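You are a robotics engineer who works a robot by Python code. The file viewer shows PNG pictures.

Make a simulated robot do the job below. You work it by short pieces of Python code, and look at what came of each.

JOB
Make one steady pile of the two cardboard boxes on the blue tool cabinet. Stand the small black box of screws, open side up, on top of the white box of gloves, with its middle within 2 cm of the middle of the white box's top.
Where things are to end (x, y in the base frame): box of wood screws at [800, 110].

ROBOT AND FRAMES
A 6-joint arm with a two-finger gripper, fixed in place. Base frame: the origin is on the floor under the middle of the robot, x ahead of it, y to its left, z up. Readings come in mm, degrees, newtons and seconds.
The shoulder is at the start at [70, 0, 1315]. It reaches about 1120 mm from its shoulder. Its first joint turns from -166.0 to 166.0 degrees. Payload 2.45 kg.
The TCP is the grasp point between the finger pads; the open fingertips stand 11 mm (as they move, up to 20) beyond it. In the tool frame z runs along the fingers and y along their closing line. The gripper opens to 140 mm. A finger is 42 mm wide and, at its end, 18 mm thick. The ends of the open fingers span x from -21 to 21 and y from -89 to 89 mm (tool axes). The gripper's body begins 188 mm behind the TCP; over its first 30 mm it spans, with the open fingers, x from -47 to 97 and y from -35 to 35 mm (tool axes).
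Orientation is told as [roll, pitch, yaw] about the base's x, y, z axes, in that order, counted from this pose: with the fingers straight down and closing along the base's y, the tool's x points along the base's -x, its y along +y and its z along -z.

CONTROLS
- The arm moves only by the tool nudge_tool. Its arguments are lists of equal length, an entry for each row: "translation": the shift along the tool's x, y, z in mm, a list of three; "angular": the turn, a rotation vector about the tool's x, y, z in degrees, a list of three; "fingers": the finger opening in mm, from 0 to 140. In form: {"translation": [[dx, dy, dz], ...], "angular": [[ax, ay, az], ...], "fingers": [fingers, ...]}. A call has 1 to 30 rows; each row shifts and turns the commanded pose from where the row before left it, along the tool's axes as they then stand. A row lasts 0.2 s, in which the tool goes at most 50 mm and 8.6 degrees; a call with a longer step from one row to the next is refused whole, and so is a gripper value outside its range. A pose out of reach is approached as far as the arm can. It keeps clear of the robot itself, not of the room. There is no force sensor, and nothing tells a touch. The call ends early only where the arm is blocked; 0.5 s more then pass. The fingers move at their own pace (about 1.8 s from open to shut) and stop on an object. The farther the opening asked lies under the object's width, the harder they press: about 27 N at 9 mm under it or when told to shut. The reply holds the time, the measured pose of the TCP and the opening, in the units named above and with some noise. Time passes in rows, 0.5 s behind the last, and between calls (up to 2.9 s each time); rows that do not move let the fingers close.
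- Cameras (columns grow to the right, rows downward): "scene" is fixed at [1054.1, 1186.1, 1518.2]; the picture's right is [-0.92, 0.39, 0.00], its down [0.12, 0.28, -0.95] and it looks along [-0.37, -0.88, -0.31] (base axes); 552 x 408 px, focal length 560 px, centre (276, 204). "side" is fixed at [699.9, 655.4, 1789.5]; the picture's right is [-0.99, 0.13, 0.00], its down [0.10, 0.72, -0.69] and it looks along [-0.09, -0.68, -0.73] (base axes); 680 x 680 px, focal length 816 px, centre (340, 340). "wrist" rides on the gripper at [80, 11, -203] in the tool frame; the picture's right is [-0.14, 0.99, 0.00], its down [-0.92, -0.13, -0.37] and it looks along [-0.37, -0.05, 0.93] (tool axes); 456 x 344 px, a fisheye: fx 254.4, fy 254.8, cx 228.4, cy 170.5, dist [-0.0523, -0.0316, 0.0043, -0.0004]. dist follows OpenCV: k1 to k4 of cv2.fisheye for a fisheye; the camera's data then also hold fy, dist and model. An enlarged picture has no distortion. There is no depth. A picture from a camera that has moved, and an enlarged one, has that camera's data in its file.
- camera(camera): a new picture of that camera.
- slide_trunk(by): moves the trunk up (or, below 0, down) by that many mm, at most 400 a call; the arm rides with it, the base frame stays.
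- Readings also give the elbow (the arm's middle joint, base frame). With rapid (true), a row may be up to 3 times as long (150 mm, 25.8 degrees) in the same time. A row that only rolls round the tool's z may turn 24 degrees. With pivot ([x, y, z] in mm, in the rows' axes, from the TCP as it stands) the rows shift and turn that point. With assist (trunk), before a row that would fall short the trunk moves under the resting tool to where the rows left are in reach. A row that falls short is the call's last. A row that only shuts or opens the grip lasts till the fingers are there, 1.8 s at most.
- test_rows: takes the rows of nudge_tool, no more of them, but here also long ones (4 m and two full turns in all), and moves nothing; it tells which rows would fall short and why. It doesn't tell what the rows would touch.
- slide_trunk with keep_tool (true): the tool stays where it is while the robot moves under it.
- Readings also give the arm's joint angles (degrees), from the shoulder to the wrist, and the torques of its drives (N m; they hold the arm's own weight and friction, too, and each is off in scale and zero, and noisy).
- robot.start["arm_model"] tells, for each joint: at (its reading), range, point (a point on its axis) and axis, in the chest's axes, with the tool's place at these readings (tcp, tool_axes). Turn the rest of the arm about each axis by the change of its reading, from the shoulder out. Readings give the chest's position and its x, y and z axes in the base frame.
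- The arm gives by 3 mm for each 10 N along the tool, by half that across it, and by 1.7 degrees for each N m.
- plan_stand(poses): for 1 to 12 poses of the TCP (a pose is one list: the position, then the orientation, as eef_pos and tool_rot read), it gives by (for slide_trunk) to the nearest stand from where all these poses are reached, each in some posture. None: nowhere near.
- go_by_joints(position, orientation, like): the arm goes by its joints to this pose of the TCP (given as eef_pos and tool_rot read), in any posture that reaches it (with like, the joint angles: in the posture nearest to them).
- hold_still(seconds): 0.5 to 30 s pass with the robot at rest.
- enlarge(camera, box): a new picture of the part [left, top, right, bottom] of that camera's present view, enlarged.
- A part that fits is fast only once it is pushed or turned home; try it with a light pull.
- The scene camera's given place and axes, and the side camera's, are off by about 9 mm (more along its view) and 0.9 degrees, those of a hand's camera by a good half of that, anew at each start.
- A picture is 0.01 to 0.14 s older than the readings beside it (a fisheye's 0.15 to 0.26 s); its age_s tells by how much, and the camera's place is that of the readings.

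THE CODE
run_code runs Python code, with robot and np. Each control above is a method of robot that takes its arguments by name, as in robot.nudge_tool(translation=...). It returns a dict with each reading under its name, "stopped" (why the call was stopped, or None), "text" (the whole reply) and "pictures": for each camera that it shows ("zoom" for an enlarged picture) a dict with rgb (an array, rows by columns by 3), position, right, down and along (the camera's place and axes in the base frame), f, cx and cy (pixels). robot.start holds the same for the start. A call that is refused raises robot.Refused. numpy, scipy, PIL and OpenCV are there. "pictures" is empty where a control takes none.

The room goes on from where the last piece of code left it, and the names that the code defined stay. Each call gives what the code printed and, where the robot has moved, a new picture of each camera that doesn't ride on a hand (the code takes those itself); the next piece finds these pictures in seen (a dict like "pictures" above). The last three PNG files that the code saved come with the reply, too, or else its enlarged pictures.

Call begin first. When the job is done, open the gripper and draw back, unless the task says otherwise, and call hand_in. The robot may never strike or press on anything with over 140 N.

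Request:
begin()

```text
The code runs in /workdir/runs/start0.
time: 0.0
eef_pos: [479.8, 419.1, 1283.4]
tool_rot: [0.0, 0.0, -0.1]
gripper_width: 140.0
joint angles: [-45.7, 24.2, 0.0, 82.9, 0.0, 72.8, 45.7]
joint torques: [2.07, -21.61, -1.16, -9.97, 0.07, -0.2, 0.26]
elbow: [214.5, 148.1, 1675.1]
trunk travel left (down, up): [-125.0, 105.0]
chest position: [40.0, 0.5, 1314.1]
chest axes: [[1.0, 0.0, 0.0], [0.0, 1.0, 0.0], [0.0, 0.0, 1.0]]
at 0 s; pictures: scene, side
```

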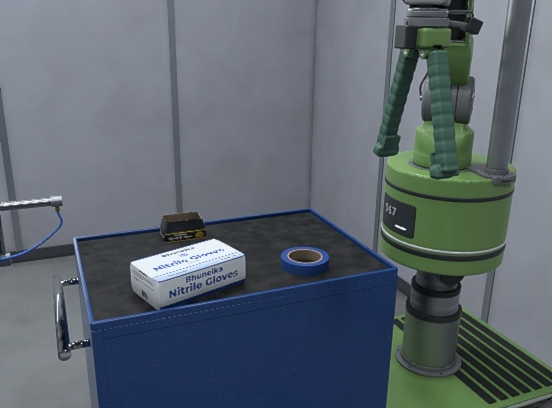

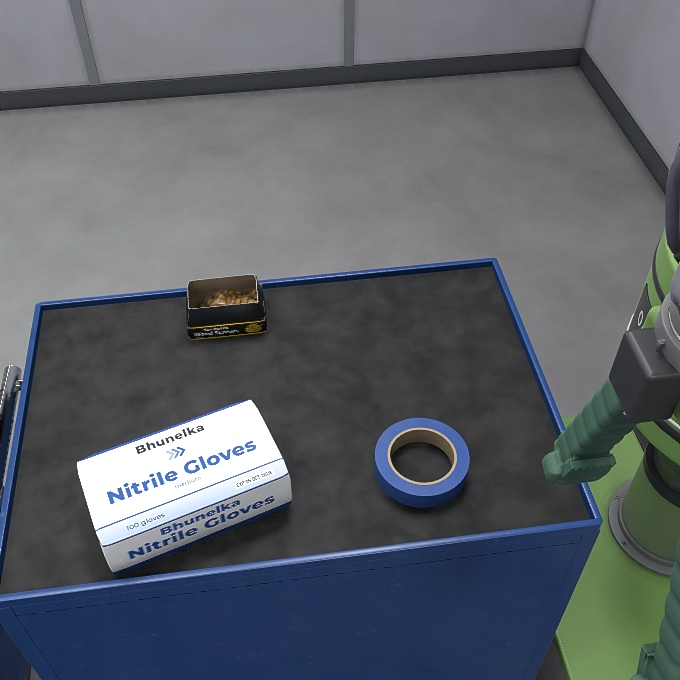

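```python
import json
from PIL import Image
s=robot.start
for k,v in s.items():
    if k!='pictures': print(k, v)
for k,v in s['pictures'].items():
    print(k,{a:b for a,b in v.items() if a!='rgb'})
r=robot.enlarge(camera='side',box=[160,240,300,360]); Image.fromarray(r['pictures']['zoom']['rgb']).save('a.png'); z1=r['pictures']['zoom']
print({a:b for a,b in z1.items() if a!='rgb'}, z1['rgb'].shape)
r=robot.enlarge(camera='scene',box=[140,190,230,260]); Image.fromarray(r['pictures']['zoom']['rgb']).save('b.png'); z2=r['pictures']['zoom']
print({a:b for a,b in z2.items() if a!='rgb'}, z2['rgb'].shape)
r=robot.camera(camera='wrist'); Image.fromarray(r['pictures']['wrist']['rgb']).save('c.png')
print({a:b for a,b in r['pictures']['wrist'].items() if a!='rgb'})
```

```text
stopped None
text time: 0.0
eef_pos: [479.8, 419.1, 1283.4]
tool_rot: [0.0, 0.0, -0.1]
gripper_width: 140.0
joint angles: [-45.7, 24.2, 0.0, 82.9, 0.0, 72.8, 45.7]
joint torques: [2.07, -21.61, -1.16, -9.97, 0.07, -0.2, 0.26]
elbow: [214.5, 148.1, 1675.1]
trunk travel left (down, up): [-125.0, 105.0]
chest position: [40.0, 0.5, 1314.1]
chest axes: [[1.0, 0.0, 0.0], [0.0, 1.0, 0.0], [0.0, 0.0, 1.0]]
time 0.0
eef_pos [479.8, 419.1, 1283.4]
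tool_rot [0.0, 0.0, -0.1]
gripper_width 140.0
joint angles [-45.7, 24.2, 0.0, 82.9, 0.0, 72.8, 45.7]
joint torques [2.07, -21.61, -1.16, -9.97, 0.07, -0.2, 0.26]
elbow [214.5, 148.1, 1675.1]
trunk travel left (down, up) [-125.0, 105.0]
chest position [40.0, 0.5, 1314.1]
chest axes [[1.0, 0.0, 0.0], [0.0, 1.0, 0.0], [0.0, 0.0, 1.0]]
arm_model {'at': [-45.67, 24.25, 0.0, 82.92, 0.0, 72.84, 45.67], 'range': [[-164.0, 164.0], [-84.0, 118.0], [0.0, 0.0], [2.0, 147.0], [-164.0, 164.0], [-115.0, 115.0], [-172.0, 172.0]], 'point': [[30.0, 0.0, -175.0], [30.0, 0.0, 0.0], [65.8, 36.7, 113.8], [174.9, 148.3, 362.9], [265.2, 240.8, 364.9], [439.5, 419.3, 287.8], [439.5, 419.3, 217.8]], 'axis': [[0.0, 0.0, -1.0], [-0.7153, 0.6988, 0.0], [0.0, 0.0, 0.0], [-0.7153, 0.6988, 0.0], [0.6677, 0.6835, -0.2951], [-0.7154, 0.6988, 0.0], [0.0, 0.0, -1.0]], 'slides': [False, False, False, False, False, False, False], 'tcp': [439.5, 419.3, -32.2], 'tool_axes': [[-1.0, 0.0, 0.0], [0.0, 1.0, 0.0], [0.0, 0.0, -1.0]]}
scene {'position': array([1054.1, 1186.1, 1518.2]), 'right': array([-0.9227,  0.3854,  0.    ]), 'down': array([ 0.119 ,  0.2848, -0.9512]), 'along': array([-0.3666, -0.8777, -0.3087]), 'f': 560.5, 'cx': 276.0, 'cy': 204.0, 'age_s': 0.133}
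wrist {'position': array([ 398.9,  431.1, 1486.9]), 'right': array([ 1.374e-01,  9.905e-01, -2.000e-04]), 'down': array([ 0.9202, -0.1275,  0.3701]), 'along': array([ 0.3666, -0.0511, -0.929 ]), 'f': 254.4, 'cx': 228.4, 'cy': 170.5, 'fy': 254.8, 'dist': array([-0.0523, -0.0316,  0.0043, -0.0004]), 'model': 'fisheye', 'age_s': 0.19}
side {'position': array([ 699.9,  655.4, 1789.5]), 'right': array([-0.9912,  0.1322,  0.    ]), 'down': array([ 0.0959,  0.7189, -0.6885]), 'along': array([-0.091 , -0.6824, -0.7253]), 'f': 816.1, 'cx': 340.0, 'cy': 340.0, 'age_s': 0.126}
{'position': array([ 699.9,  655.4, 1789.5]), 'right': array([-0.9912,  0.1322,  0.    ]), 'down': array([ 0.0959,  0.7189, -0.6885]), 'along': array([-0.091 , -0.6824, -0.7253]), 'f': 3963.8, 'cx': 874.3, 'cy': 534.3, 'age_s': 0.126} (680, 680, 3)
{'position': array([1054.1, 1186.1, 1518.2]), 'right': array([-0.9227,  0.3854,  0.    ]), 'down': array([ 0.119 ,  0.2848, -0.9512]), 'along': array([-0.3666, -0.8777, -0.3087]), 'f': 3266.8, 'cx': 806.4, 'cy': 81.6, 'age_s': 0.133} (408, 552, 3)
{'position': array([ 398.9,  431.1, 1486.9]), 'right': array([ 1.374e-01,  9.905e-01, -2.000e-04]), 'down': array([ 0.9202, -0.1275,  0.3701]), 'along': array([ 0.3666, -0.0511, -0.929 ]), 'f': 254.4, 'cx': 228.4, 'cy': 170.5, 'fy': 254.8, 'dist': array([-0.0523, -0.0316,  0.0043, -0.0004]), 'model': 'fisheye', 'age_s': 0.19}
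at 0 s; pictures: a.png, b.png, c.png
```

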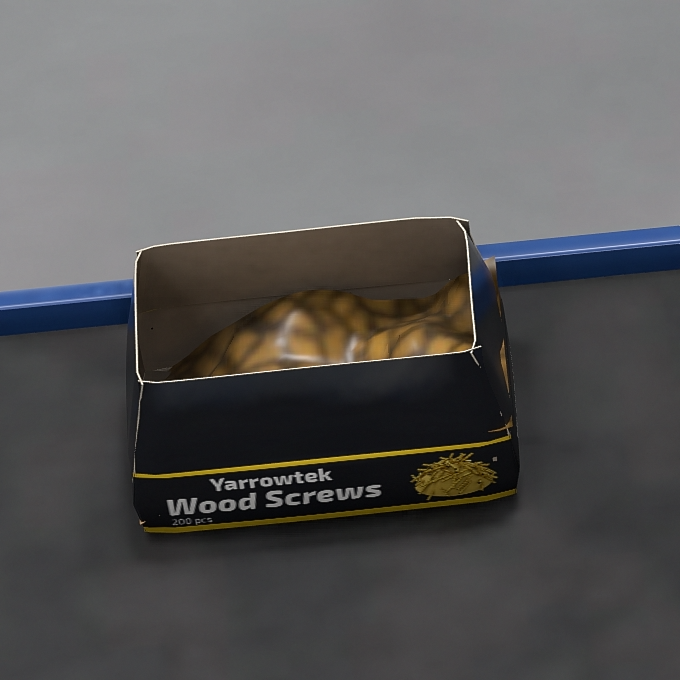

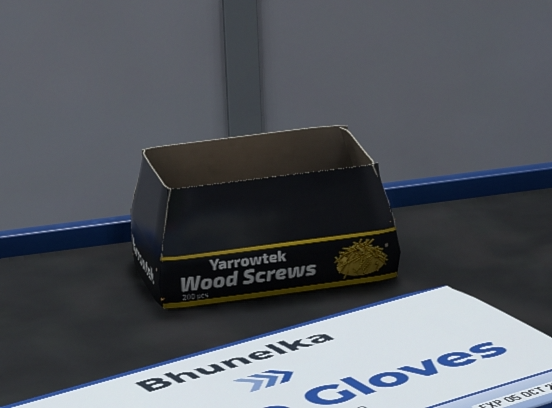

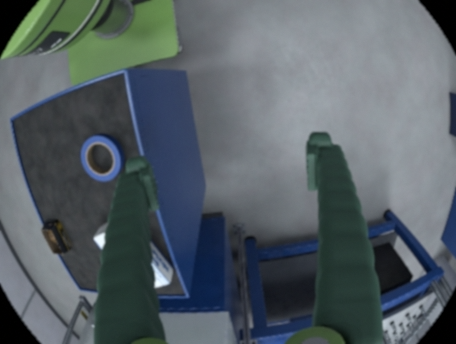

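```python
def ray(c,u,v):
    d=np.array(c['along'])+np.array(c['right'])*(u-c['cx'])/c['f']+np.array(c['down'])*(v-c['cy'])/c['f']
    return np.array(c['position']),d/np.linalg.norm(d)
def tri(*obs):
    A=np.zeros((3,3));b=np.zeros(3)
    rs=[ray(*o) for o in obs]
    for p,d in rs:
        M=np.eye(3)-np.outer(d,d);A+=M;b+=M@p
    x=np.linalg.solve(A,b)
    return x.round(1),[round(float(np.linalg.norm(np.cross(x-p,d))),1) for p,d in rs]
def onz(c,u,v,z):
    p,d=ray(c,u,v);return (p+d*(z-p[2])/d[2]).round(1)
def proj(c,P):
    q=np.array(P)-c['position'];z=q@c['along']
    return np.array([c['cx']+c['f']*(q@c['right'])/z,c['cy']+c['f']*(q@c['down'])/z]).round(1)
for a,b in [((139,380),(168,188)),((474,350),(377,164)),((137,251),(143,150)),((466,220),(347,126)),((145,532),(163,308)),((517,493),(398,276))]:
    print(tri((z1,*a),(z2,*b)))
S=s['pictures']['side'];C=s['pictures']['scene']
for a,b in [((37,305),(74,238)),((496,259),(310,209)),((600,521),(397,268))]:
    print('cab',tri((S,*a),(C,*b)))
r=robot.enlarge(camera='side',box=[60,370,310,600]); Image.fromarray(r['pictures']['zoom']['rgb']).save('a.png'); z3=r['pictures']['zoom']
r=robot.enlarge(camera='scene',box=[120,220,260,325]); Image.fromarray(r['pictures']['zoom']['rgb']).save('b.png'); z4=r['pictures']['zoom']
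```

```text
(array([ 797.2, -132.5, 1042.4]), [2.2, 2.2])
(array([ 706. , -132.5, 1041.3]), [1.3, 1.3])
(array([ 797.4, -183.5, 1043.2]), [2.2, 2.2])
(array([ 705.1, -184.8, 1042.2]), [1.6, 1.6])
(array([ 803.2, -126.7,  989.9]), [2.9, 2.9])
(array([ 698.8, -128.9,  988.6]), [2.2, 2.2])
cab (array([1012.9, -209.7, 1003.5]), [4.6, 4.6])
cab (array([ 348.2, -234.7,  988.3]), [2.5, 2.5])
cab (array([348.2, 214.4, 985.7]), [1.4, 1.4])
at 0 s; pictures: a.png, b.png
```

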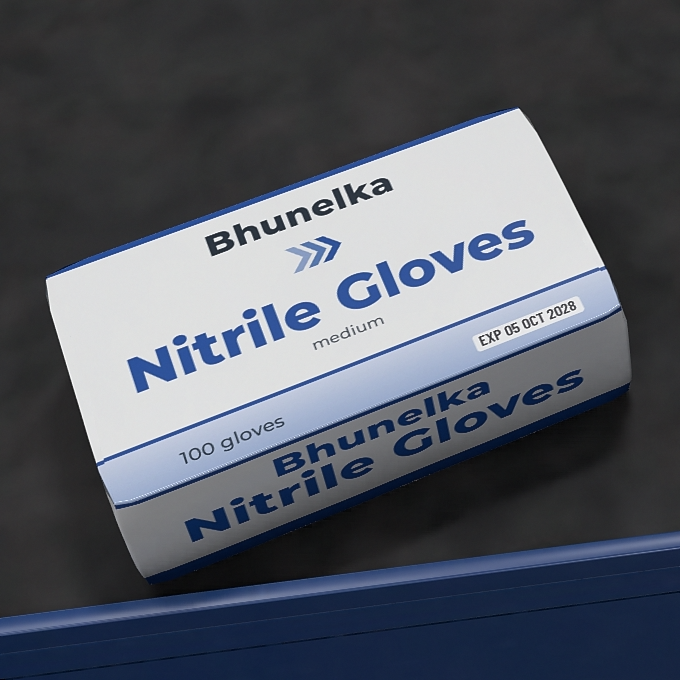

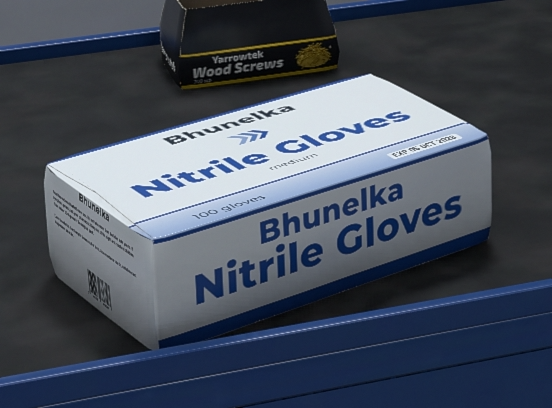

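```python
P=[]
for a,b in [((46,277),(46,164)),((519,108),(371,73)),((620,307),(488,137)),((115,505),(153,240)),((148,583),(160,348)),((630,393),(490,236)),((305,255),(250,136))]:
    t=tri((z3,*a),(z4,*b));print(t);P.append(t[0])
print(np.mean(P[:4],0))
from scipy.spatial.transform import Rotation as Rot
R0=np.diag([-1.,1,-1])
def Rof(rpy): return Rot.from_euler('xyz',rpy,degrees=True).as_matrix()@R0
print(robot.plan_stand(poses=[[750,-158,1010,0,0,0],[750,-158,1200,0,0,0],[800,110,1080,0,0,0],[800,110,1280,0,0,0]])['text'])
```

```text
(array([ 919.7,  102. , 1050.4]), [3.1, 3.1])
(array([ 724.8,   40.1, 1050.2]), [1.9, 1.9])
(array([ 690.3,  144.9, 1045.8]), [1.4, 1.4])
(array([ 885.4,  208.6, 1048. ]), [2.6, 2.6])
(array([885.4, 209.1, 989. ]), [3.1, 3.1])
(array([690. , 147.4, 986.8]), [2.4, 2.4])
(array([ 814. ,  107.7, 1052.2]), [0.8, 0.8])
[ 805.05  123.9  1048.6 ]
by: 100.0
at 0 s; pictures: scene, side
```

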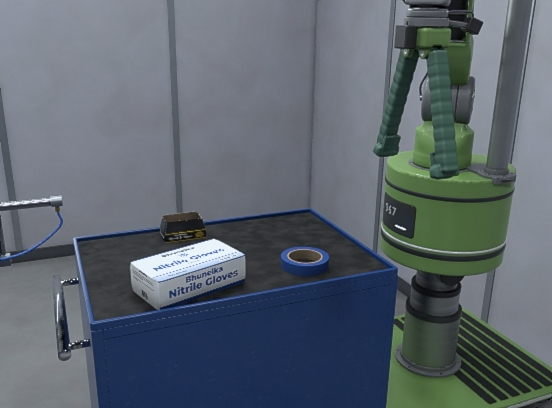

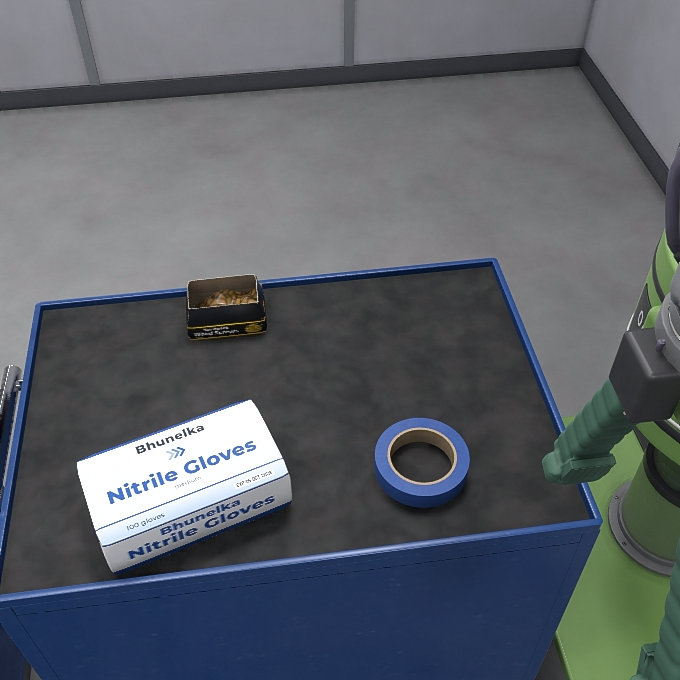

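```python
state={'r':robot.start}
def cur():
    r=state['r'];return np.array(r['eef_pos'],float),Rof(r['tool_rot'])
cmd={'p':np.array([479.8,419.1,1283.4]),'R':Rof([0,0,0]),'f':140}
def rows_to(p,rpy,f=None,step=30,astep=6,p0=None,Rr=None):
    p0=cmd['p'] if p0 is None else p0; Ra=cmd['R'] if Rr is None else Rr
    p=np.array(p,float);Rb=Rof(rpy)
    rv=Rot.from_matrix(Ra.T@Rb).as_rotvec()
    n=int(max(1,np.ceil(np.linalg.norm(p-p0)/step),np.ceil(np.degrees(np.linalg.norm(rv))/astep)))
    T=[];A=[];R=Ra.copy()
    for i in range(n):
        T.append((R.T@((p-p0)/n)).tolist());A.append(np.degrees(rv/n).tolist());R=R@Rot.from_rotvec(rv/n).as_matrix()
    return dict(translation=T,angular=A,fingers=[cmd['f'] if f is None else f]*n)
def show(r):
    print({k:r.get(k) for k in ['time','eef_pos','tool_rot','gripper_width','joint angles','joint torques','stopped']})
def go(p,rpy,f=None,step=30,astep=6):
    rw=rows_to(p,rpy,f,step,astep)
    n=len(rw['fingers'])
    for i in range(0,n,30):
        r=robot.nudge_tool(**{k:v[i:i+30] for k,v in rw.items()});state['r']=r
        if r['stopped']:
            print(r['text']);cmd['p'],cmd['R']=cur();return r
    cmd['p']=np.array(p,float);cmd['R']=Rof(rpy)
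    if f is not None: cmd['f']=f
    show(r);return r
print(robot.test_rows(**rows_to([750,-158,1200],[0,0,0]))['text'])
print(robot.test_rows(**rows_to([800,110,1200],[0,0,0]))['text'])
print(robot.test_rows(**rows_to([700,110,1200],[0,0,0]))['text'])
```

```text
every row is in reach
every row is in reach
every row is in reach
at 0 s; pictures: scene, side
```

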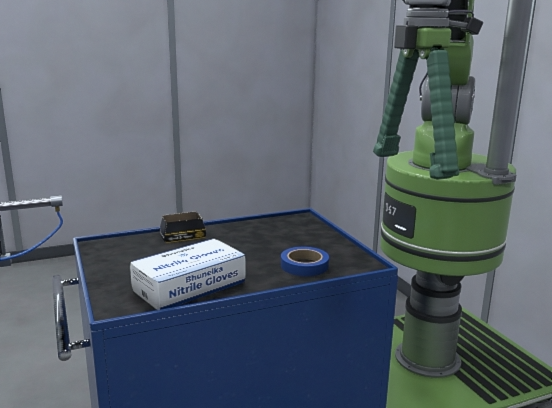

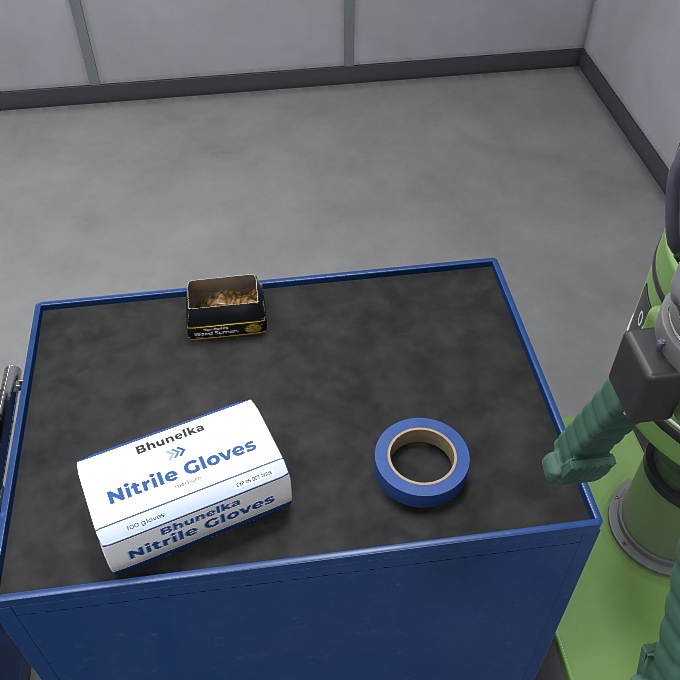

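```python
go([780,110,1180],[0,0,0])
def wz(name,box=[78,20,378,320]):
    r=robot.enlarge(camera='wrist',box=box);z=r['pictures']['zoom'];Image.fromarray(z['rgb']).save(name);print({a:b for a,b in z.items() if a!='rgb'},z['rgb'].shape);return z
def wr(name):
    r=robot.camera(camera='wrist');z=r['pictures']['wrist'];Image.fromarray(z['rgb']).resize((912,688),Image.LANCZOS).save(name);return z
w1=wr('a.png');wz1=wz('b.png',[108,50,348,230])
```

```text
{'time': 3.5, 'eef_pos': [780.6, 108.8, 1180.0], 'tool_rot': [0.1, 0.2, 0.0], 'gripper_width': 140.0, 'joint angles': [-8.7, 48.5, 0.0, 56.6, 0.2, 75.1, 8.7], 'joint torques': [1.65, -30.79, -1.14, -9.94, -0.01, -0.25, 0.21], 'stopped': None}
{'position': array([ 700.5,  121.4, 1383.3]), 'right': array([0.1367, 0.9906, 0.0018]), 'down': array([ 0.9225, -0.128 ,  0.3641]), 'along': array([ 0.3609, -0.0481, -0.9313]), 'f': 391.5, 'cx': 228.8, 'cy': 290.6, 'age_s': 0.178} (456, 456, 3)
at 4 s; pictures: scene, side, a.png, b.png
```

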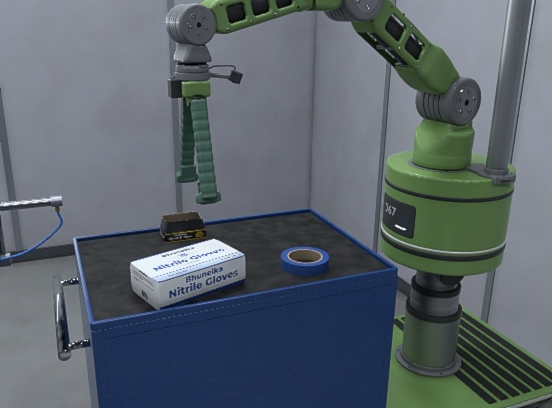

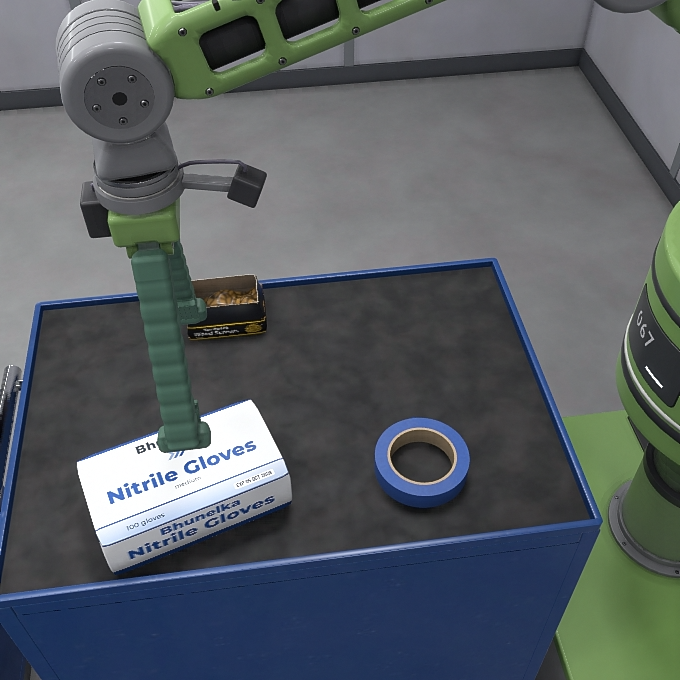

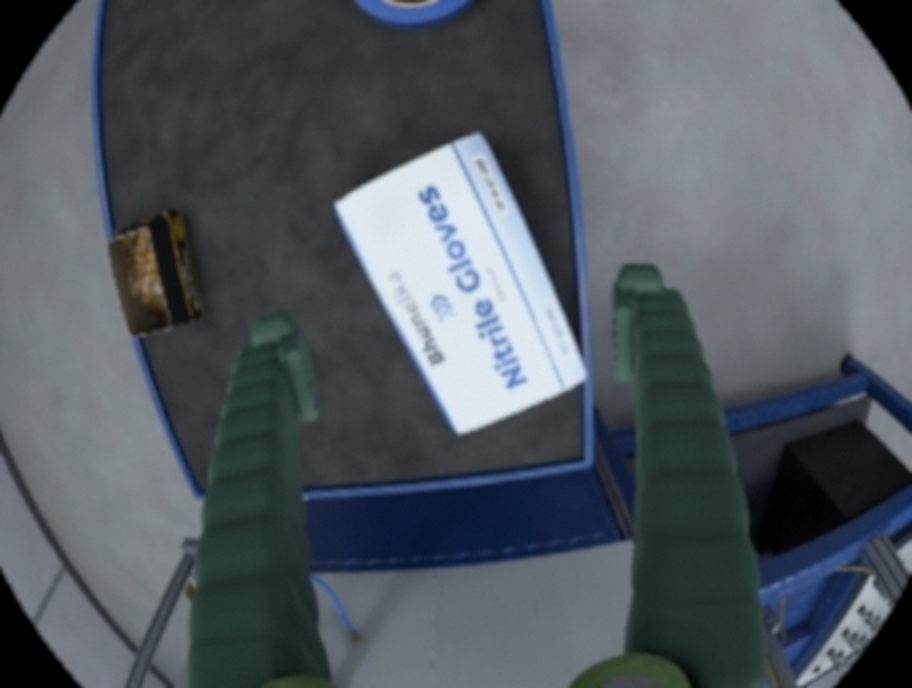

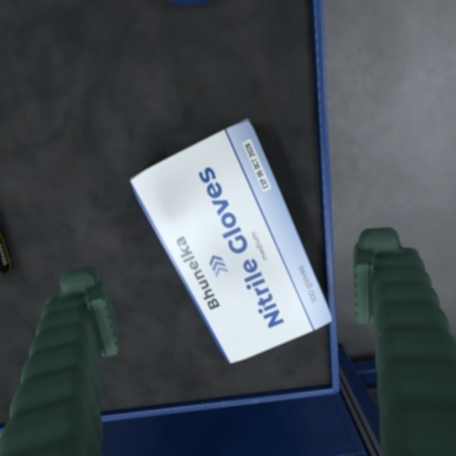

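```python
gw=[(230,364),(130,180),(248,119),(331,322)]
gs=[(46,277),(519,108),(620,307),(115,505)]
for z in (1040,1050):
    Q=[onz(wz1,*a,z) for a in gw];print(Q,np.mean(Q,0))
for a,b in zip(gw,gs): print(tri((wz1,*a),(z3,*b)))
go([750,-100,1150],[0,0,0])
wz2=wz('a.png',[108,50,348,230])
go([750,-165,1130],[0,0,0])
wz3=wz('b.png',[148,60,308,220])
```

```text
[array([ 913. ,   93.9, 1040. ]), array([ 722.3,   34.5, 1040. ]), array([ 688.9,  139.2, 1040. ]), array([ 879.7,  197.6, 1040. ])] [ 800.975  116.3   1040.   ]
[array([ 906.8,   94.7, 1050. ]), array([ 721.7,   37. , 1050. ]), array([ 689.3,  138.7, 1050. ]), array([ 874.5,  195.4, 1050. ])] [ 798.075  116.45  1050.   ]
(array([ 919.9,   92.4, 1032.6]), [2.1, 2.1])
(array([ 722.8,   35.1, 1042.6]), [0.6, 0.6])
(array([ 688.9,  139.4, 1036.4]), [0.1, 0.1])
(array([ 886.4,  199.7, 1029.6]), [1.2, 1.2])
{'time': 5.6, 'eef_pos': [749.3, -98.5, 1149.5], 'tool_rot': [0.2, 0.0, -0.1], 'gripper_width': 140.0, 'joint angles': [8.4, 44.2, 0.0, 69.3, 0.2, 66.5, -8.5], 'joint torques': [1.99, -27.95, -1.51, -10.19, -0.08, -0.13, 0.31], 'stopped': None}
{'position': array([ 670.1,  -87.4, 1352.3]), 'right': array([0.1371, 0.9905, 0.0031]), 'down': array([ 0.9206, -0.1286,  0.369 ]), 'along': array([ 0.3658, -0.0477, -0.9294]), 'f': 391.5, 'cx': 228.8, 'cy': 290.6, 'age_s': 0.203} (456, 456, 3)
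{'time': 6.8, 'eef_pos': [749.7, -165.2, 1130.2], 'tool_rot': [0.1, 0.0, -0.1], 'gripper_width': 140.0, 'joint angles': [13.7, 47.2, 0.0, 66.7, 0.1, 66.2, -13.7], 'joint torques': [1.56, -29.34, -1.63, -9.13, -0.09, -0.25, 0.21], 'stopped': None}
{'position': array([ 669.9, -153.3, 1333.1]), 'right': array([0.1366, 0.9906, 0.0017]), 'down': array([ 0.9208, -0.1276,  0.3686]), 'along': array([ 0.3653, -0.0488, -0.9295]), 'f': 640.0, 'cx': 229.0, 'cy': 319.4, 'age_s': 0.176} (456, 456, 3)
at 7 s; pictures: scene, side, a.png, b.png
```

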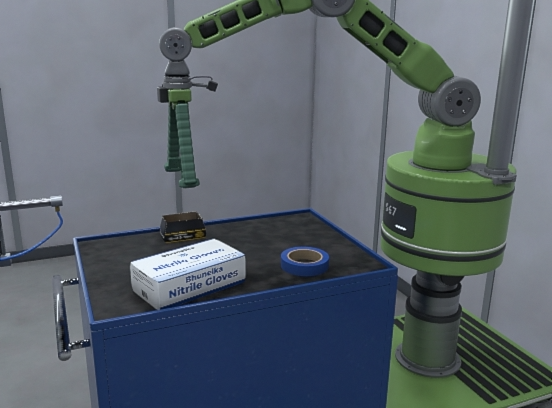

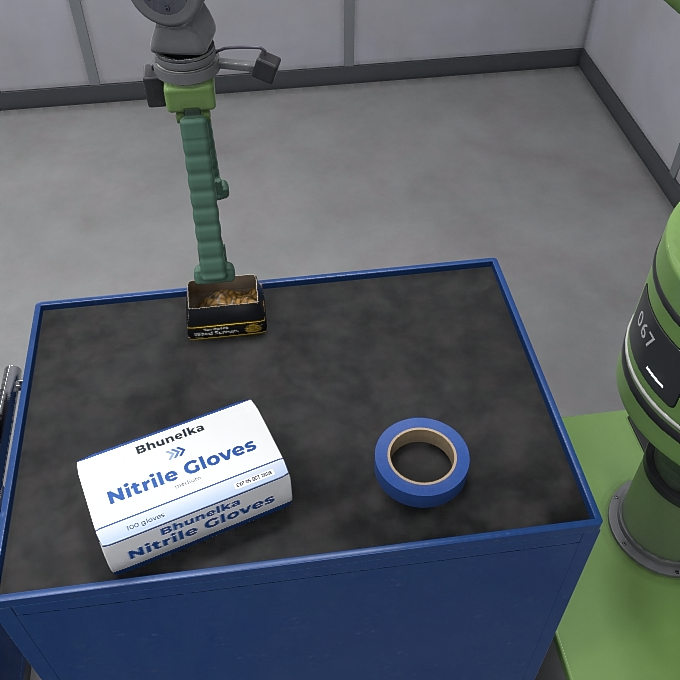

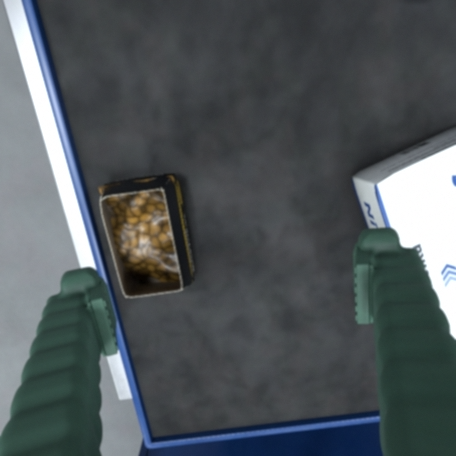

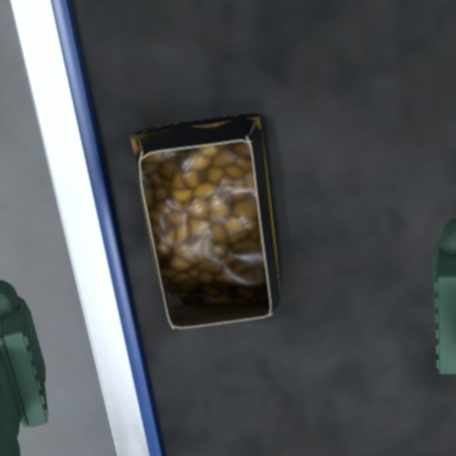

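```python
a2=[(101,198),(163,188),(182,289),(126,298)]
a3=[(140,155),(249,139),(271,314),(172,328)]
a1=[(466,220),(474,350),(139,380),(137,251)]
for a,b,c in zip(a2,a3,a1): print(tri((wz2,*a),(wz3,*b)),tri((wz2,*a),(wz3,*b),(z1,*c)), onz(wz3,*b,1033))
print('shoulder', tri((wz2,100,187),(wz3,131,136)), tri((wz2,173,175),(wz3,259,115)))
for z in (978,990):
    print(z,[onz(wz3,*a,z) for a in [(100,160),(140,345),(82,160),(122,345),(262,118),(281,305)]])
print('glove', tri((wz1,130,180),(wz2,377,183)), tri((wz2,353,177),(z4,0,0))[1])
print('cab corner', onz(wz2,150,445,988))
```

```text
(array([ 704.6, -201.7, 1010.8]), [0.2, 0.2]) (array([ 703.1, -197.6, 1028.9]), [1.9, 1.5, 1.0]) [ 702.1 -198.3 1033. ]
(array([ 704.1, -147.6, 1009.8]), [0.2, 0.2]) (array([ 703.3, -146.6, 1026. ]), [2.0, 1.5, 1.8]) [ 701.9 -148.  1033. ]
(array([ 795.3, -147.4, 1014.6]), [0.2, 0.2]) (array([ 793.8, -147.3, 1023.9]), [2.2, 2.2, 4.1]) [ 787.8 -147.7 1033. ]
(array([ 797.4, -201.5, 1012.2]), [0.6, 0.6]) (array([ 794.4, -199.3, 1024.9]), [2.0, 2.5, 3.7]) [ 788.5 -198.3 1033. ]
shoulder (array([ 697.2, -208.2,  986.6]), [0.3, 0.3]) (array([ 696. , -140.6,  986.1]), [0.4, 0.4])
978 [array([ 707.6, -228.6,  978. ]), array([ 818.6, -227.7,  978. ]), array([ 706.3, -238.3,  978. ]), array([ 817.1, -238.5,  978. ]), array([ 698. , -138.9,  978. ]), array([ 804.6, -140.2,  978. ])]
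990 [array([ 706.3, -226.1,  990. ]), array([ 813.6, -225.2,  990. ]), array([ 705. , -235.4,  990. ]), array([ 812.1, -235.6,  990. ]), array([ 697. , -139.4,  990. ]), array([ 800. , -140.7,  990. ])]
glove (array([ 723.4,   29.5, 1020.2]), [0.2, 0.2]) [109.2, 109.2]
cab corner [ 995.8 -225.7  988. ]
at 7 s; pictures: none, as the robot has not moved
```

```python
print(robot.test_rows(**rows_to([750,-173,1130],[0,0,90]))['text'])
go([750,-173,1130],[0,0,90],astep=8)
robot.hold_still(seconds=0.5)
wz4=wz('a.png',[148,60,308,220])
r=robot.enlarge(camera='side',box=[120,160,320,360]); z5=r['pictures']['zoom'];Image.fromarray(z5['rgb']).save('b.png')
r=robot.enlarge(camera='scene',box=[120,150,250,250]); z6=r['pictures']['zoom'];Image.fromarray(z6['rgb']).save('c.png');show(r)
```

```text
every row is in reach
{'time': 9.6, 'eef_pos': [749.7, -172.9, 1128.2], 'tool_rot': [0.2, -0.1, 90.0], 'gripper_width': 140.0, 'joint angles': [14.3, 47.5, 0.0, 66.3, 0.1, 66.3, -104.4], 'joint torques': [2.43, -29.75, -1.45, -9.92, -0.11, -0.24, 0.21], 'stopped': None}
{'position': array([ 738.6, -252.5, 1332.4]), 'right': array([-9.901e-01,  1.408e-01, -5.000e-04]), 'down': array([0.1306, 0.9192, 0.3714]), 'along': array([ 0.0528,  0.3676, -0.9284]), 'f': 640.0, 'cx': 229.0, 'cy': 319.4, 'age_s': 0.191} (456, 456, 3)
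{'time': None, 'eef_pos': None, 'tool_rot': None, 'gripper_width': None, 'joint angles': None, 'joint torques': None, 'stopped': None}
at 10 s; pictures: scene, side, a.png, b.png, c.png
```

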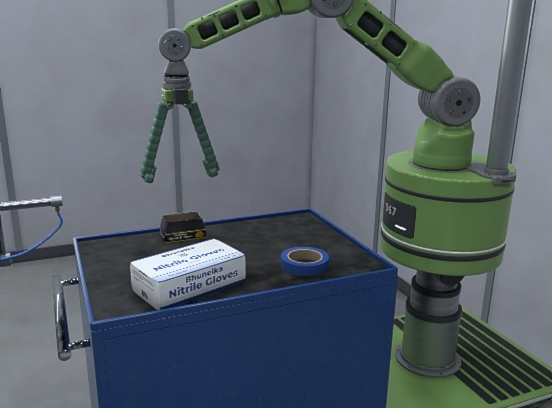

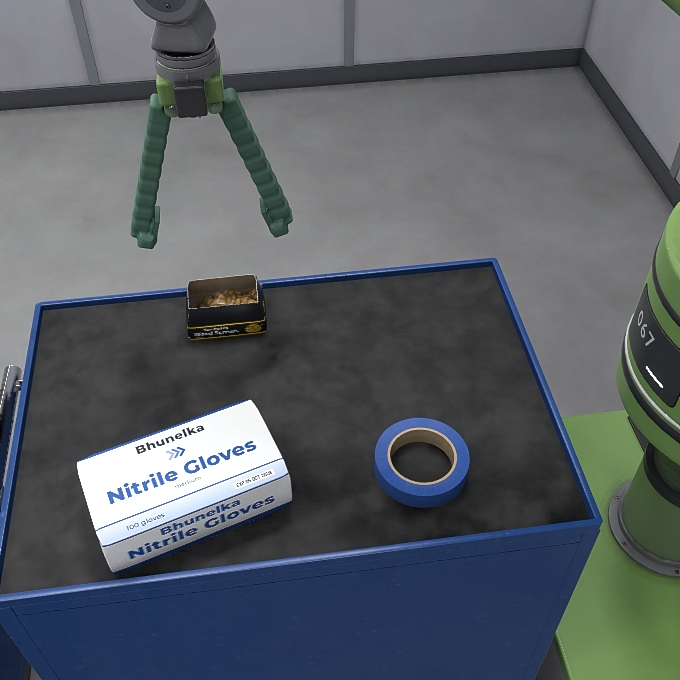

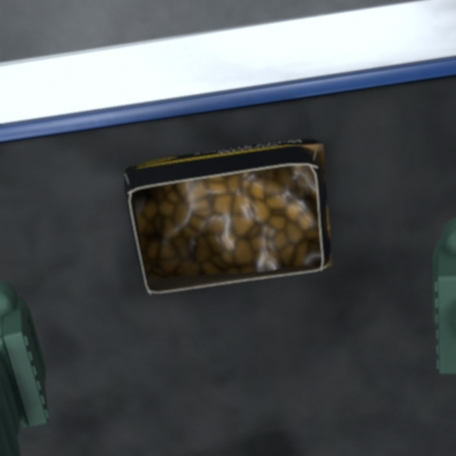

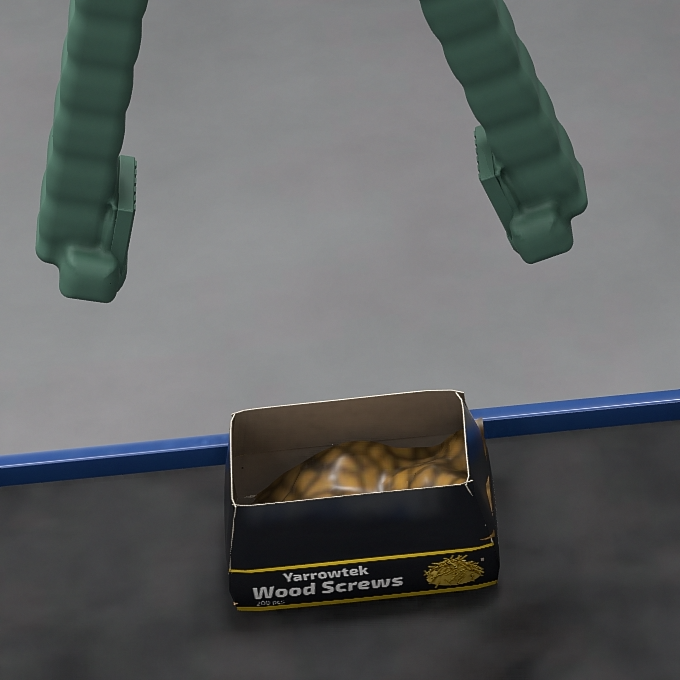

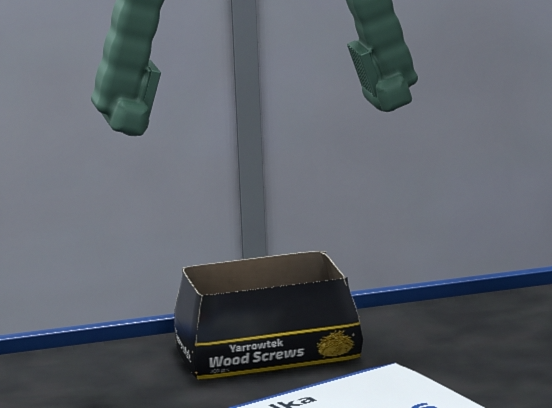

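```python
print('tips', tri((z5,112,302),(z6,140,135)), tri((z5,527,264),(z6,385,111)))
from scipy.optimize import least_squares
a4=[(315,164),(324,268),(150,292),(130,191)]
az2=[(347,126),(377,164),(168,188),(143,150)]
obs=[] # (group, cam, point name, u,v, sigma)
for i in range(4):
    obs+= [('w',wz2,f's{i}',*a2[i],1.2),('w',wz3,f's{i}',*a3[i],1.5),('w',wz4,f's{i}',*a4[i],1.5),('s',z1,f's{i}',*a1[i],4),('c',z2,f's{i}',*az2[i],4)]
gc=[(46,164),(371,73),(488,137),(153,240)]
for i in range(4):
    obs+=[('w',wz1,f'g{i}',*gw[i],2),('s',z3,f'g{i}',*gs[i],4),('c',z4,f'g{i}',*gc[i],4)]
obs+=[('w',wz2,'g1',377,183,2),('w',wz1,'chev',219,264,1.5),('s',z3,'chev',314,254,3),('c',z4,'chev',253,136,3)]
obs+=[('s',z1,'b0',145,532,4),('c',z2,'b0',163,308,4),('s',z1,'b1',517,493,4),('c',z2,'b1',398,276,4)]
obs+=[('s',z3,'gb0',148,583,4),('c',z4,'gb0',160,348,4),('s',z3,'gb1',630,393,4),('c',z4,'gb1',490,236,4)]
obs+=[('s',z5,'t0',112,302,5),('c',z6,'t0',140,135,4),('s',z5,'t1',527,264,5),('c',z6,'t1',385,111,4)]
known={'t0':([749.7+72,-173+19,1129-11],2.5),'t1':([749.7-72,-173+19,1129-11],2.5)}
def corr(c,d):
    Rc=np.stack([c['right'],c['down'],c['along']],1)
    Rn=Rc@Rot.from_rotvec(np.radians(d[3:])).as_matrix()
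    o=dict(c);o['position']=np.array(c['position'])+Rc@d[:3];o['right'],o['down'],o['along']=Rn.T;return o
def pj(c,P):
    q=np.array(P)-c['position'];z=q@c['along']
    return np.array([c['cx']+c['f']*(q@c['right'])/z,c['cy']+c['f']*(q@c['down'])/z])
def BA():
    names=sorted({o[2] for o in obs})
    wc=[];[wc.append(id(o[1])) for o in obs if o[0]=='w' and id(o[1]) not in wc]
    X0=np.array([tri(*[(o[1],o[3],o[4]) for o in obs if o[2]==n])[0] for n in names])
    nw=len(wc)
    def res(x):
        D={'w':x[:6],'s':x[6:12],'c':x[12:18]};W=x[18:18+6*nw].reshape(-1,6);X=x[18+6*nw:].reshape(-1,3);out=[]
        for g,c,n,u,v,sg in obs:
            d=D[g]+(W[wc.index(id(c))] if g=='w' else 0)
            out+=list((pj(corr(c,d),X[names.index(n)])-[u,v])/sg)
        out+=list(D['w']/[3,3,4,.35,.35,.35])+list(D['s']/[6,6,10,.6,.6,.6])+list(D['c']/[6,6,10,.6,.6,.6])+list((W/[.5,.5,.5,.1,.1,.1]).ravel())
        for n,(p,sg) in known.items(): out+=list((X[names.index(n)]-p)/sg)
        return np.array(out)
    so=least_squares(res,np.r_[np.zeros(18+6*nw),X0.ravel()])
    sd=np.sqrt(np.diag(np.linalg.inv(so.jac.T@so.jac)))[18+6*nw:].reshape(-1,3)
    print('cost',so.cost,len(so.fun)-len(so.x));print(so.x[:18].reshape(3,6).round(2))
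    X=so.x[18+6*nw:].reshape(-1,3)
    for n,p,q in zip(names,X,sd):print(n,p.round(1),q.round(1))
    return {'w':so.x[:6],'s':so.x[6:12],'c':so.x[12:18]},dict(zip(names,X))
D,X=BA()
print(np.mean([X[f's{i}'] for i in range(4)],0),np.mean([X[f'g{i}'] for i in range(4)],0))
```

```text
tips (array([ 826.6, -133.1, 1146.6]), [2.5, 2.5]) (array([ 676.7, -134.4, 1146. ]), [1.3, 1.3])
cost 7.678509717982422 57
[[-0.26  0.33 -2.07  0.03 -0.01  0.05]
 [ 1.63  0.8   7.42 -0.42 -0.03  0.26]
 [ 0.36  3.63  1.52 -0.68  0.01 -0.49]]
b0 [ 802.3 -141.8  960.6] [1.3 3.8 3.9]
b1 [ 696.1 -143.3  959.5] [1.4 4.1 4.1]
chev [ 810.9   97.1 1026.8] [1.3 1.7 3. ]
g0 [ 921.2   92.6 1026.5] [1.8 2.2 3.4]
g1 [ 722.7   29.2 1024.4] [1.3 1.5 2.8]
g2 [ 688.2  139.5 1024.7] [1.5 1.9 3.4]
g3 [ 886.6  201.5 1025.7] [1.8 2.  3.2]
gb0 [886.1 203.6 966.5] [2.  3.4 4.3]
gb1 [688.  141.4 963.8] [2.  3.9 4.7]
s0 [ 703.5 -201.7 1013.4] [0.9 1.  2.6]
s1 [ 703.5 -147.7 1013.2] [0.9 0.9 2.5]
s2 [ 796.  -147.8 1014. ] [0.8 0.9 2.5]
s3 [ 796.4 -201.7 1013.7] [0.9 0.9 2.6]
t0 [ 825.1 -153.5 1118.1] [1.4 2.2 2. ]
t1 [ 674.5 -153.4 1118.1] [1.5 2.2 2. ]
[ 749.85035398 -174.72930926 1013.55260119] [ 804.66306417  115.68712253 1025.30879206]
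at 10 s; pictures: none, as the robot has not moved
```

```python
go([749.7,-174.5,1035],[0,0,90],step=15)
show(robot.hold_still(seconds=0.5))
def looks(sb=[150,230,300,380],cb=[130,175,240,257],wb=[118,70,338,290]):
    w=robot.enlarge(camera='wrist',box=wb)['pictures']['zoom'];Image.fromarray(w['rgb']).save('a.png')
    a=robot.enlarge(camera='side',box=sb)['pictures']['zoom'];Image.fromarray(a['rgb']).save('b.png')
    b=robot.enlarge(camera='scene',box=cb)['pictures']['zoom'];Image.fromarray(b['rgb']).save('c.png')
    return w,a,b
L1=looks()
```

```text
{'time': 11.9, 'eef_pos': [749.2, -176.4, 1032.4], 'tool_rot': [0.1, -0.2, 89.8], 'gripper_width': 140.0, 'joint angles': [14.5, 53.6, 0.0, 69.5, 0.1, 57.0, -104.4], 'joint torques': [1.67, -30.52, -1.36, -8.72, 0.01, -0.27, 0.24], 'stopped': None}
{'time': 12.4, 'eef_pos': [749.3, -175.9, 1032.9], 'tool_rot': [0.0, -0.1, 89.8], 'gripper_width': 140.0, 'joint angles': [14.5, 53.5, 0.0, 69.6, 0.1, 56.9, -104.4], 'joint torques': [2.04, -30.83, -1.45, -9.04, 0.0, -0.3, 0.18], 'stopped': None}
at 12 s; pictures: scene, side, a.png, b.png, c.png
```

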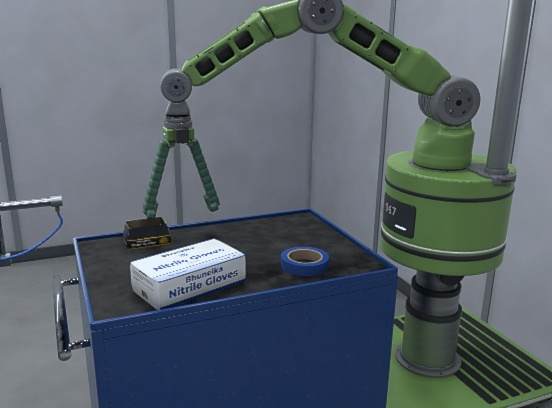

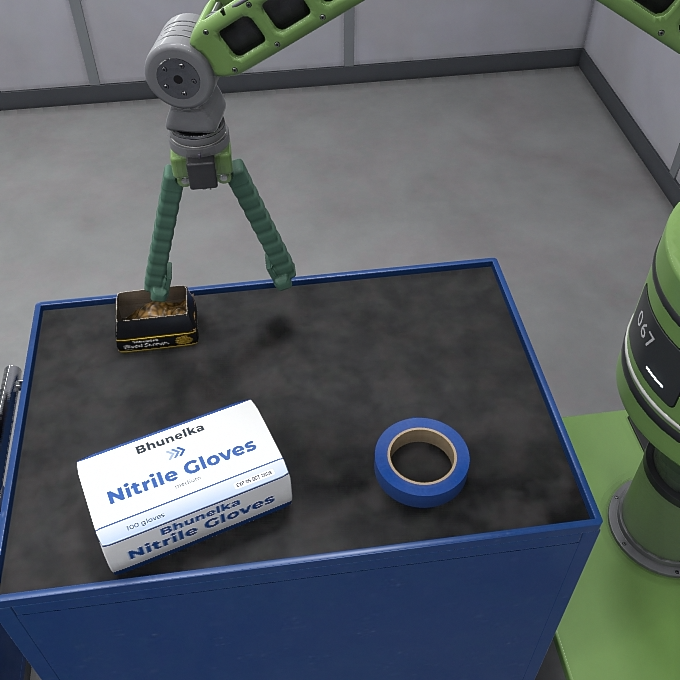

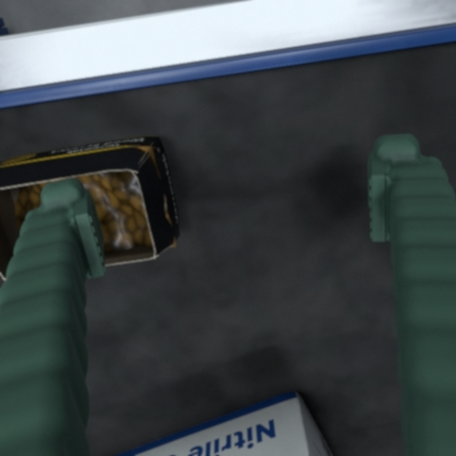

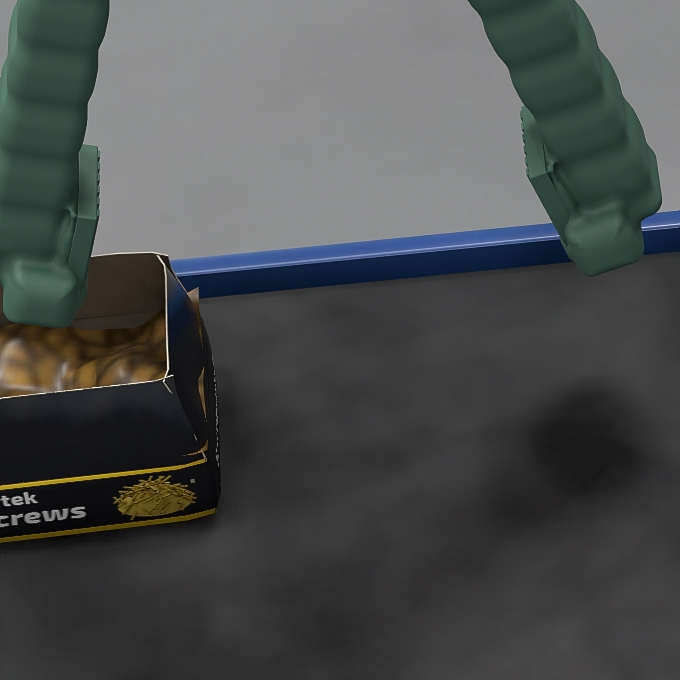

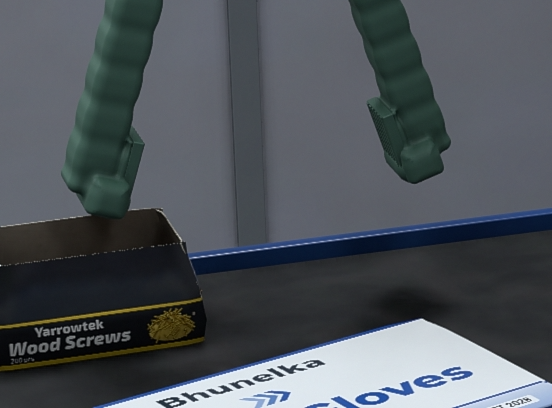

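```python
go([749.7,-174.5,1110],[0,0,90],step=20)
print(robot.test_rows(**rows_to([840,-170,1110],[0,0,90]))['text'])
go([840,-170,1110],[0,0,90],step=20)
show(robot.hold_still(seconds=1.5))
L2=looks(sb=[80,220,240,380],cb=[95,170,215,260],wb=[148,60,308,220])
```

```text
{'time': 13.5, 'eef_pos': [748.4, -174.9, 1110.4], 'tool_rot': [0.0, -0.1, 89.8], 'gripper_width': 140.0, 'joint angles': [14.5, 48.5, 0.0, 67.4, 0.1, 64.1, -104.3], 'joint torques': [1.98, -28.84, -1.64, -9.76, -0.03, -0.19, 0.21], 'stopped': None}
every row is in reach
{'time': 14.8, 'eef_pos': [839.4, -168.3, 1108.4], 'tool_rot': [0.3, -0.1, 89.8], 'gripper_width': 140.0, 'joint angles': [12.4, 68.7, 0.0, 27.2, 0.1, 84.3, -102.2], 'joint torques': [1.79, -36.29, -1.49, -10.33, 0.01, -0.18, 0.2], 'stopped': None}
{'time': 16.3, 'eef_pos': [838.4, -168.9, 1109.5], 'tool_rot': [0.0, -0.1, 89.8], 'gripper_width': 140.0, 'joint angles': [12.4, 68.5, 0.0, 27.6, 0.1, 84.0, -102.3], 'joint torques': [2.47, -34.06, -1.26, -10.25, -0.1, -0.2, 0.29], 'stopped': None}
at 16 s; pictures: scene, side, a.png, b.png, c.png
```

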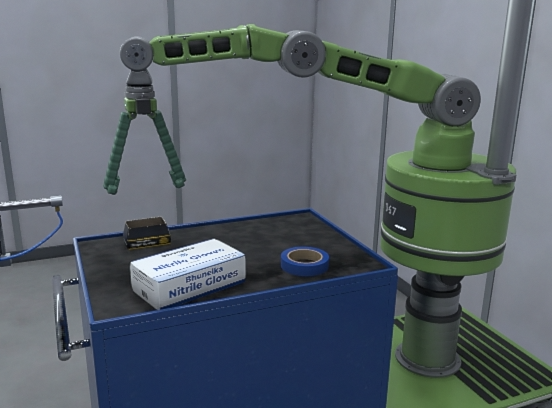

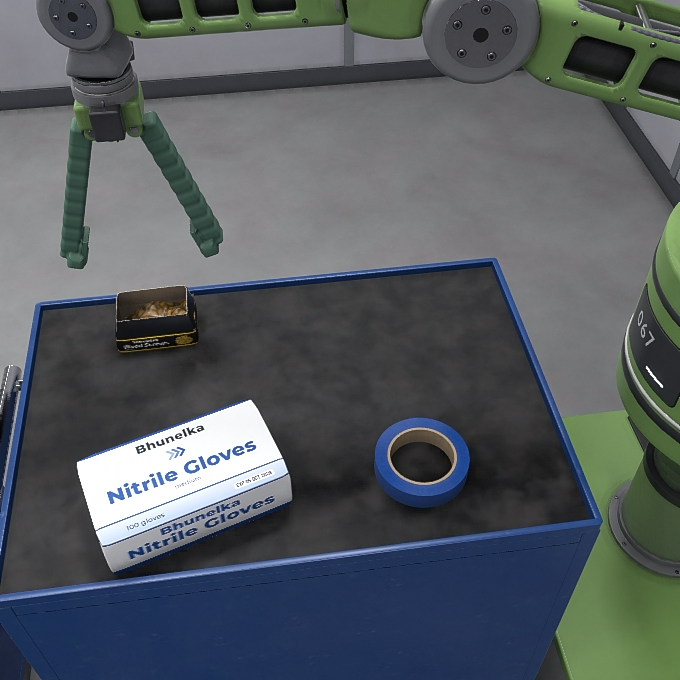

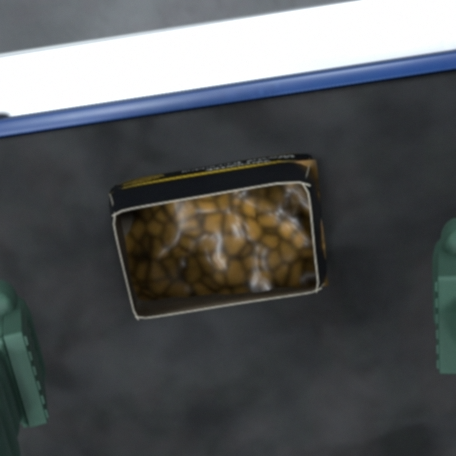

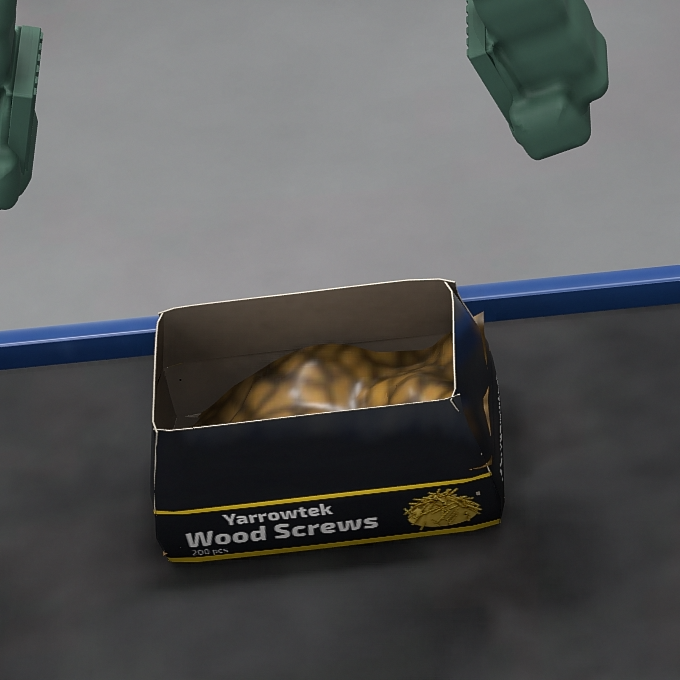

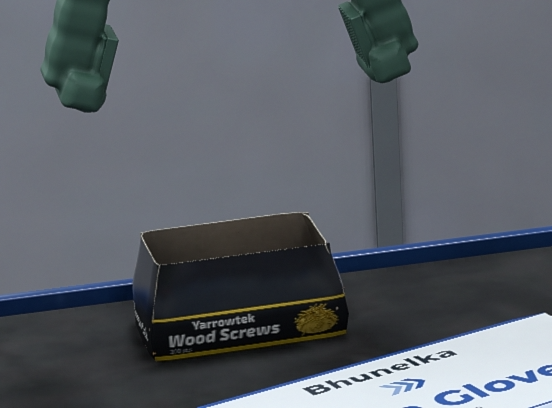

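```python
nw_=[(307,183),(318,290),(138,318),(113,214)]
ns=[(451,283),(455,398),(157,430),(161,314)]
nc=[(308,213),(328,244),(158,265),(142,234)]
for i in range(4):
    obs+=[('w',L2[0],f'n{i}',*nw_[i],1.5),('s',L2[1],f'n{i}',*ns[i],4),('c',L2[2],f'n{i}',*nc[i],4)]
obs+=[('s',L2[1],'t2',537,159,5),('c',L2[2],'t2',381,82,4)]
known['t2']=([838.4-72,-168.9+19,1109.5-11],2.5)
D,X=BA()
N=np.array([X[f'n{i}'] for i in range(4)]);cen=N.mean(0);e=(N[2]+N[3]-N[0]-N[1]);print(cen,np.degrees(np.arctan2(e[1],e[0])))
G=np.array([X[f'g{i}'] for i in range(4)]);e=G[0]+G[3]-G[1]-G[2];print(G.mean(0),np.degrees(np.arctan2(e[1],e[0])))
print(robot.test_rows(**rows_to([cen[0],cen[1],980],[0,0,90]))['text'])
print(robot.test_rows(**rows_to([803,114,1100],[0,0,107]))['text'])
```

```text
cost 9.190329439728558 73
[[-0.28  0.4  -1.79  0.02 -0.01  0.04]
 [ 1.32  0.91  6.68 -0.42 -0.03  0.23]
 [ 0.04  3.79  0.71 -0.67  0.   -0.6 ]]
b0 [ 802.8 -142.3  959.8] [1.2 3.7 3.6]
b1 [ 696.4 -143.8  959. ] [1.4 4.  3.8]
chev [ 811.3   97.  1026.3] [1.2 1.6 2.7]
g0 [ 921.7   92.6 1025.8] [1.7 2.2 3.2]
g1 [ 723.    29.1 1024.1] [1.2 1.4 2.6]
g2 [ 688.5  139.5 1024.3] [1.5 1.8 3.2]
g3 [ 887.   201.6 1025.2] [1.7 2.  3. ]
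gb0 [886.5 203.7 966. ] [1.9 3.3 4.1]
gb1 [688.2 141.5 963.5] [2.  3.8 4.6]
n0 [ 799.7 -193.5 1012.1] [1.  1.1 2.4]
n1 [ 799.3 -139.9 1012.2] [1.  1.1 2.3]
n2 [ 891.3 -138.1 1012.8] [1.  1.1 2.4]
n3 [ 892.8 -192.  1012. ] [1.  1.1 2.6]
s0 [ 703.8 -201.7 1013.2] [0.9 0.9 2.3]
s1 [ 703.8 -147.7 1012.9] [0.9 0.9 2.2]
s2 [ 796.3 -147.8 1013.7] [0.8 0.8 2.2]
s3 [ 796.8 -201.7 1013.4] [0.8 0.9 2.3]
t0 [ 825.5 -153.6 1117.9] [1.4 2.2 1.9]
t1 [ 674.8 -153.5 1118. ] [1.5 2.2 1.9]
t2 [ 763.4 -149.7 1098.9] [1.3 2.1 1.9]
[ 845.77080137 -165.87663625 1012.3042248 ] 1.0269606530871438
[ 805.03120696  115.68066713 1024.8454927 ] 17.53805741631252
every row is in reach
every row is in reach
at 16 s; pictures: scene, side
```

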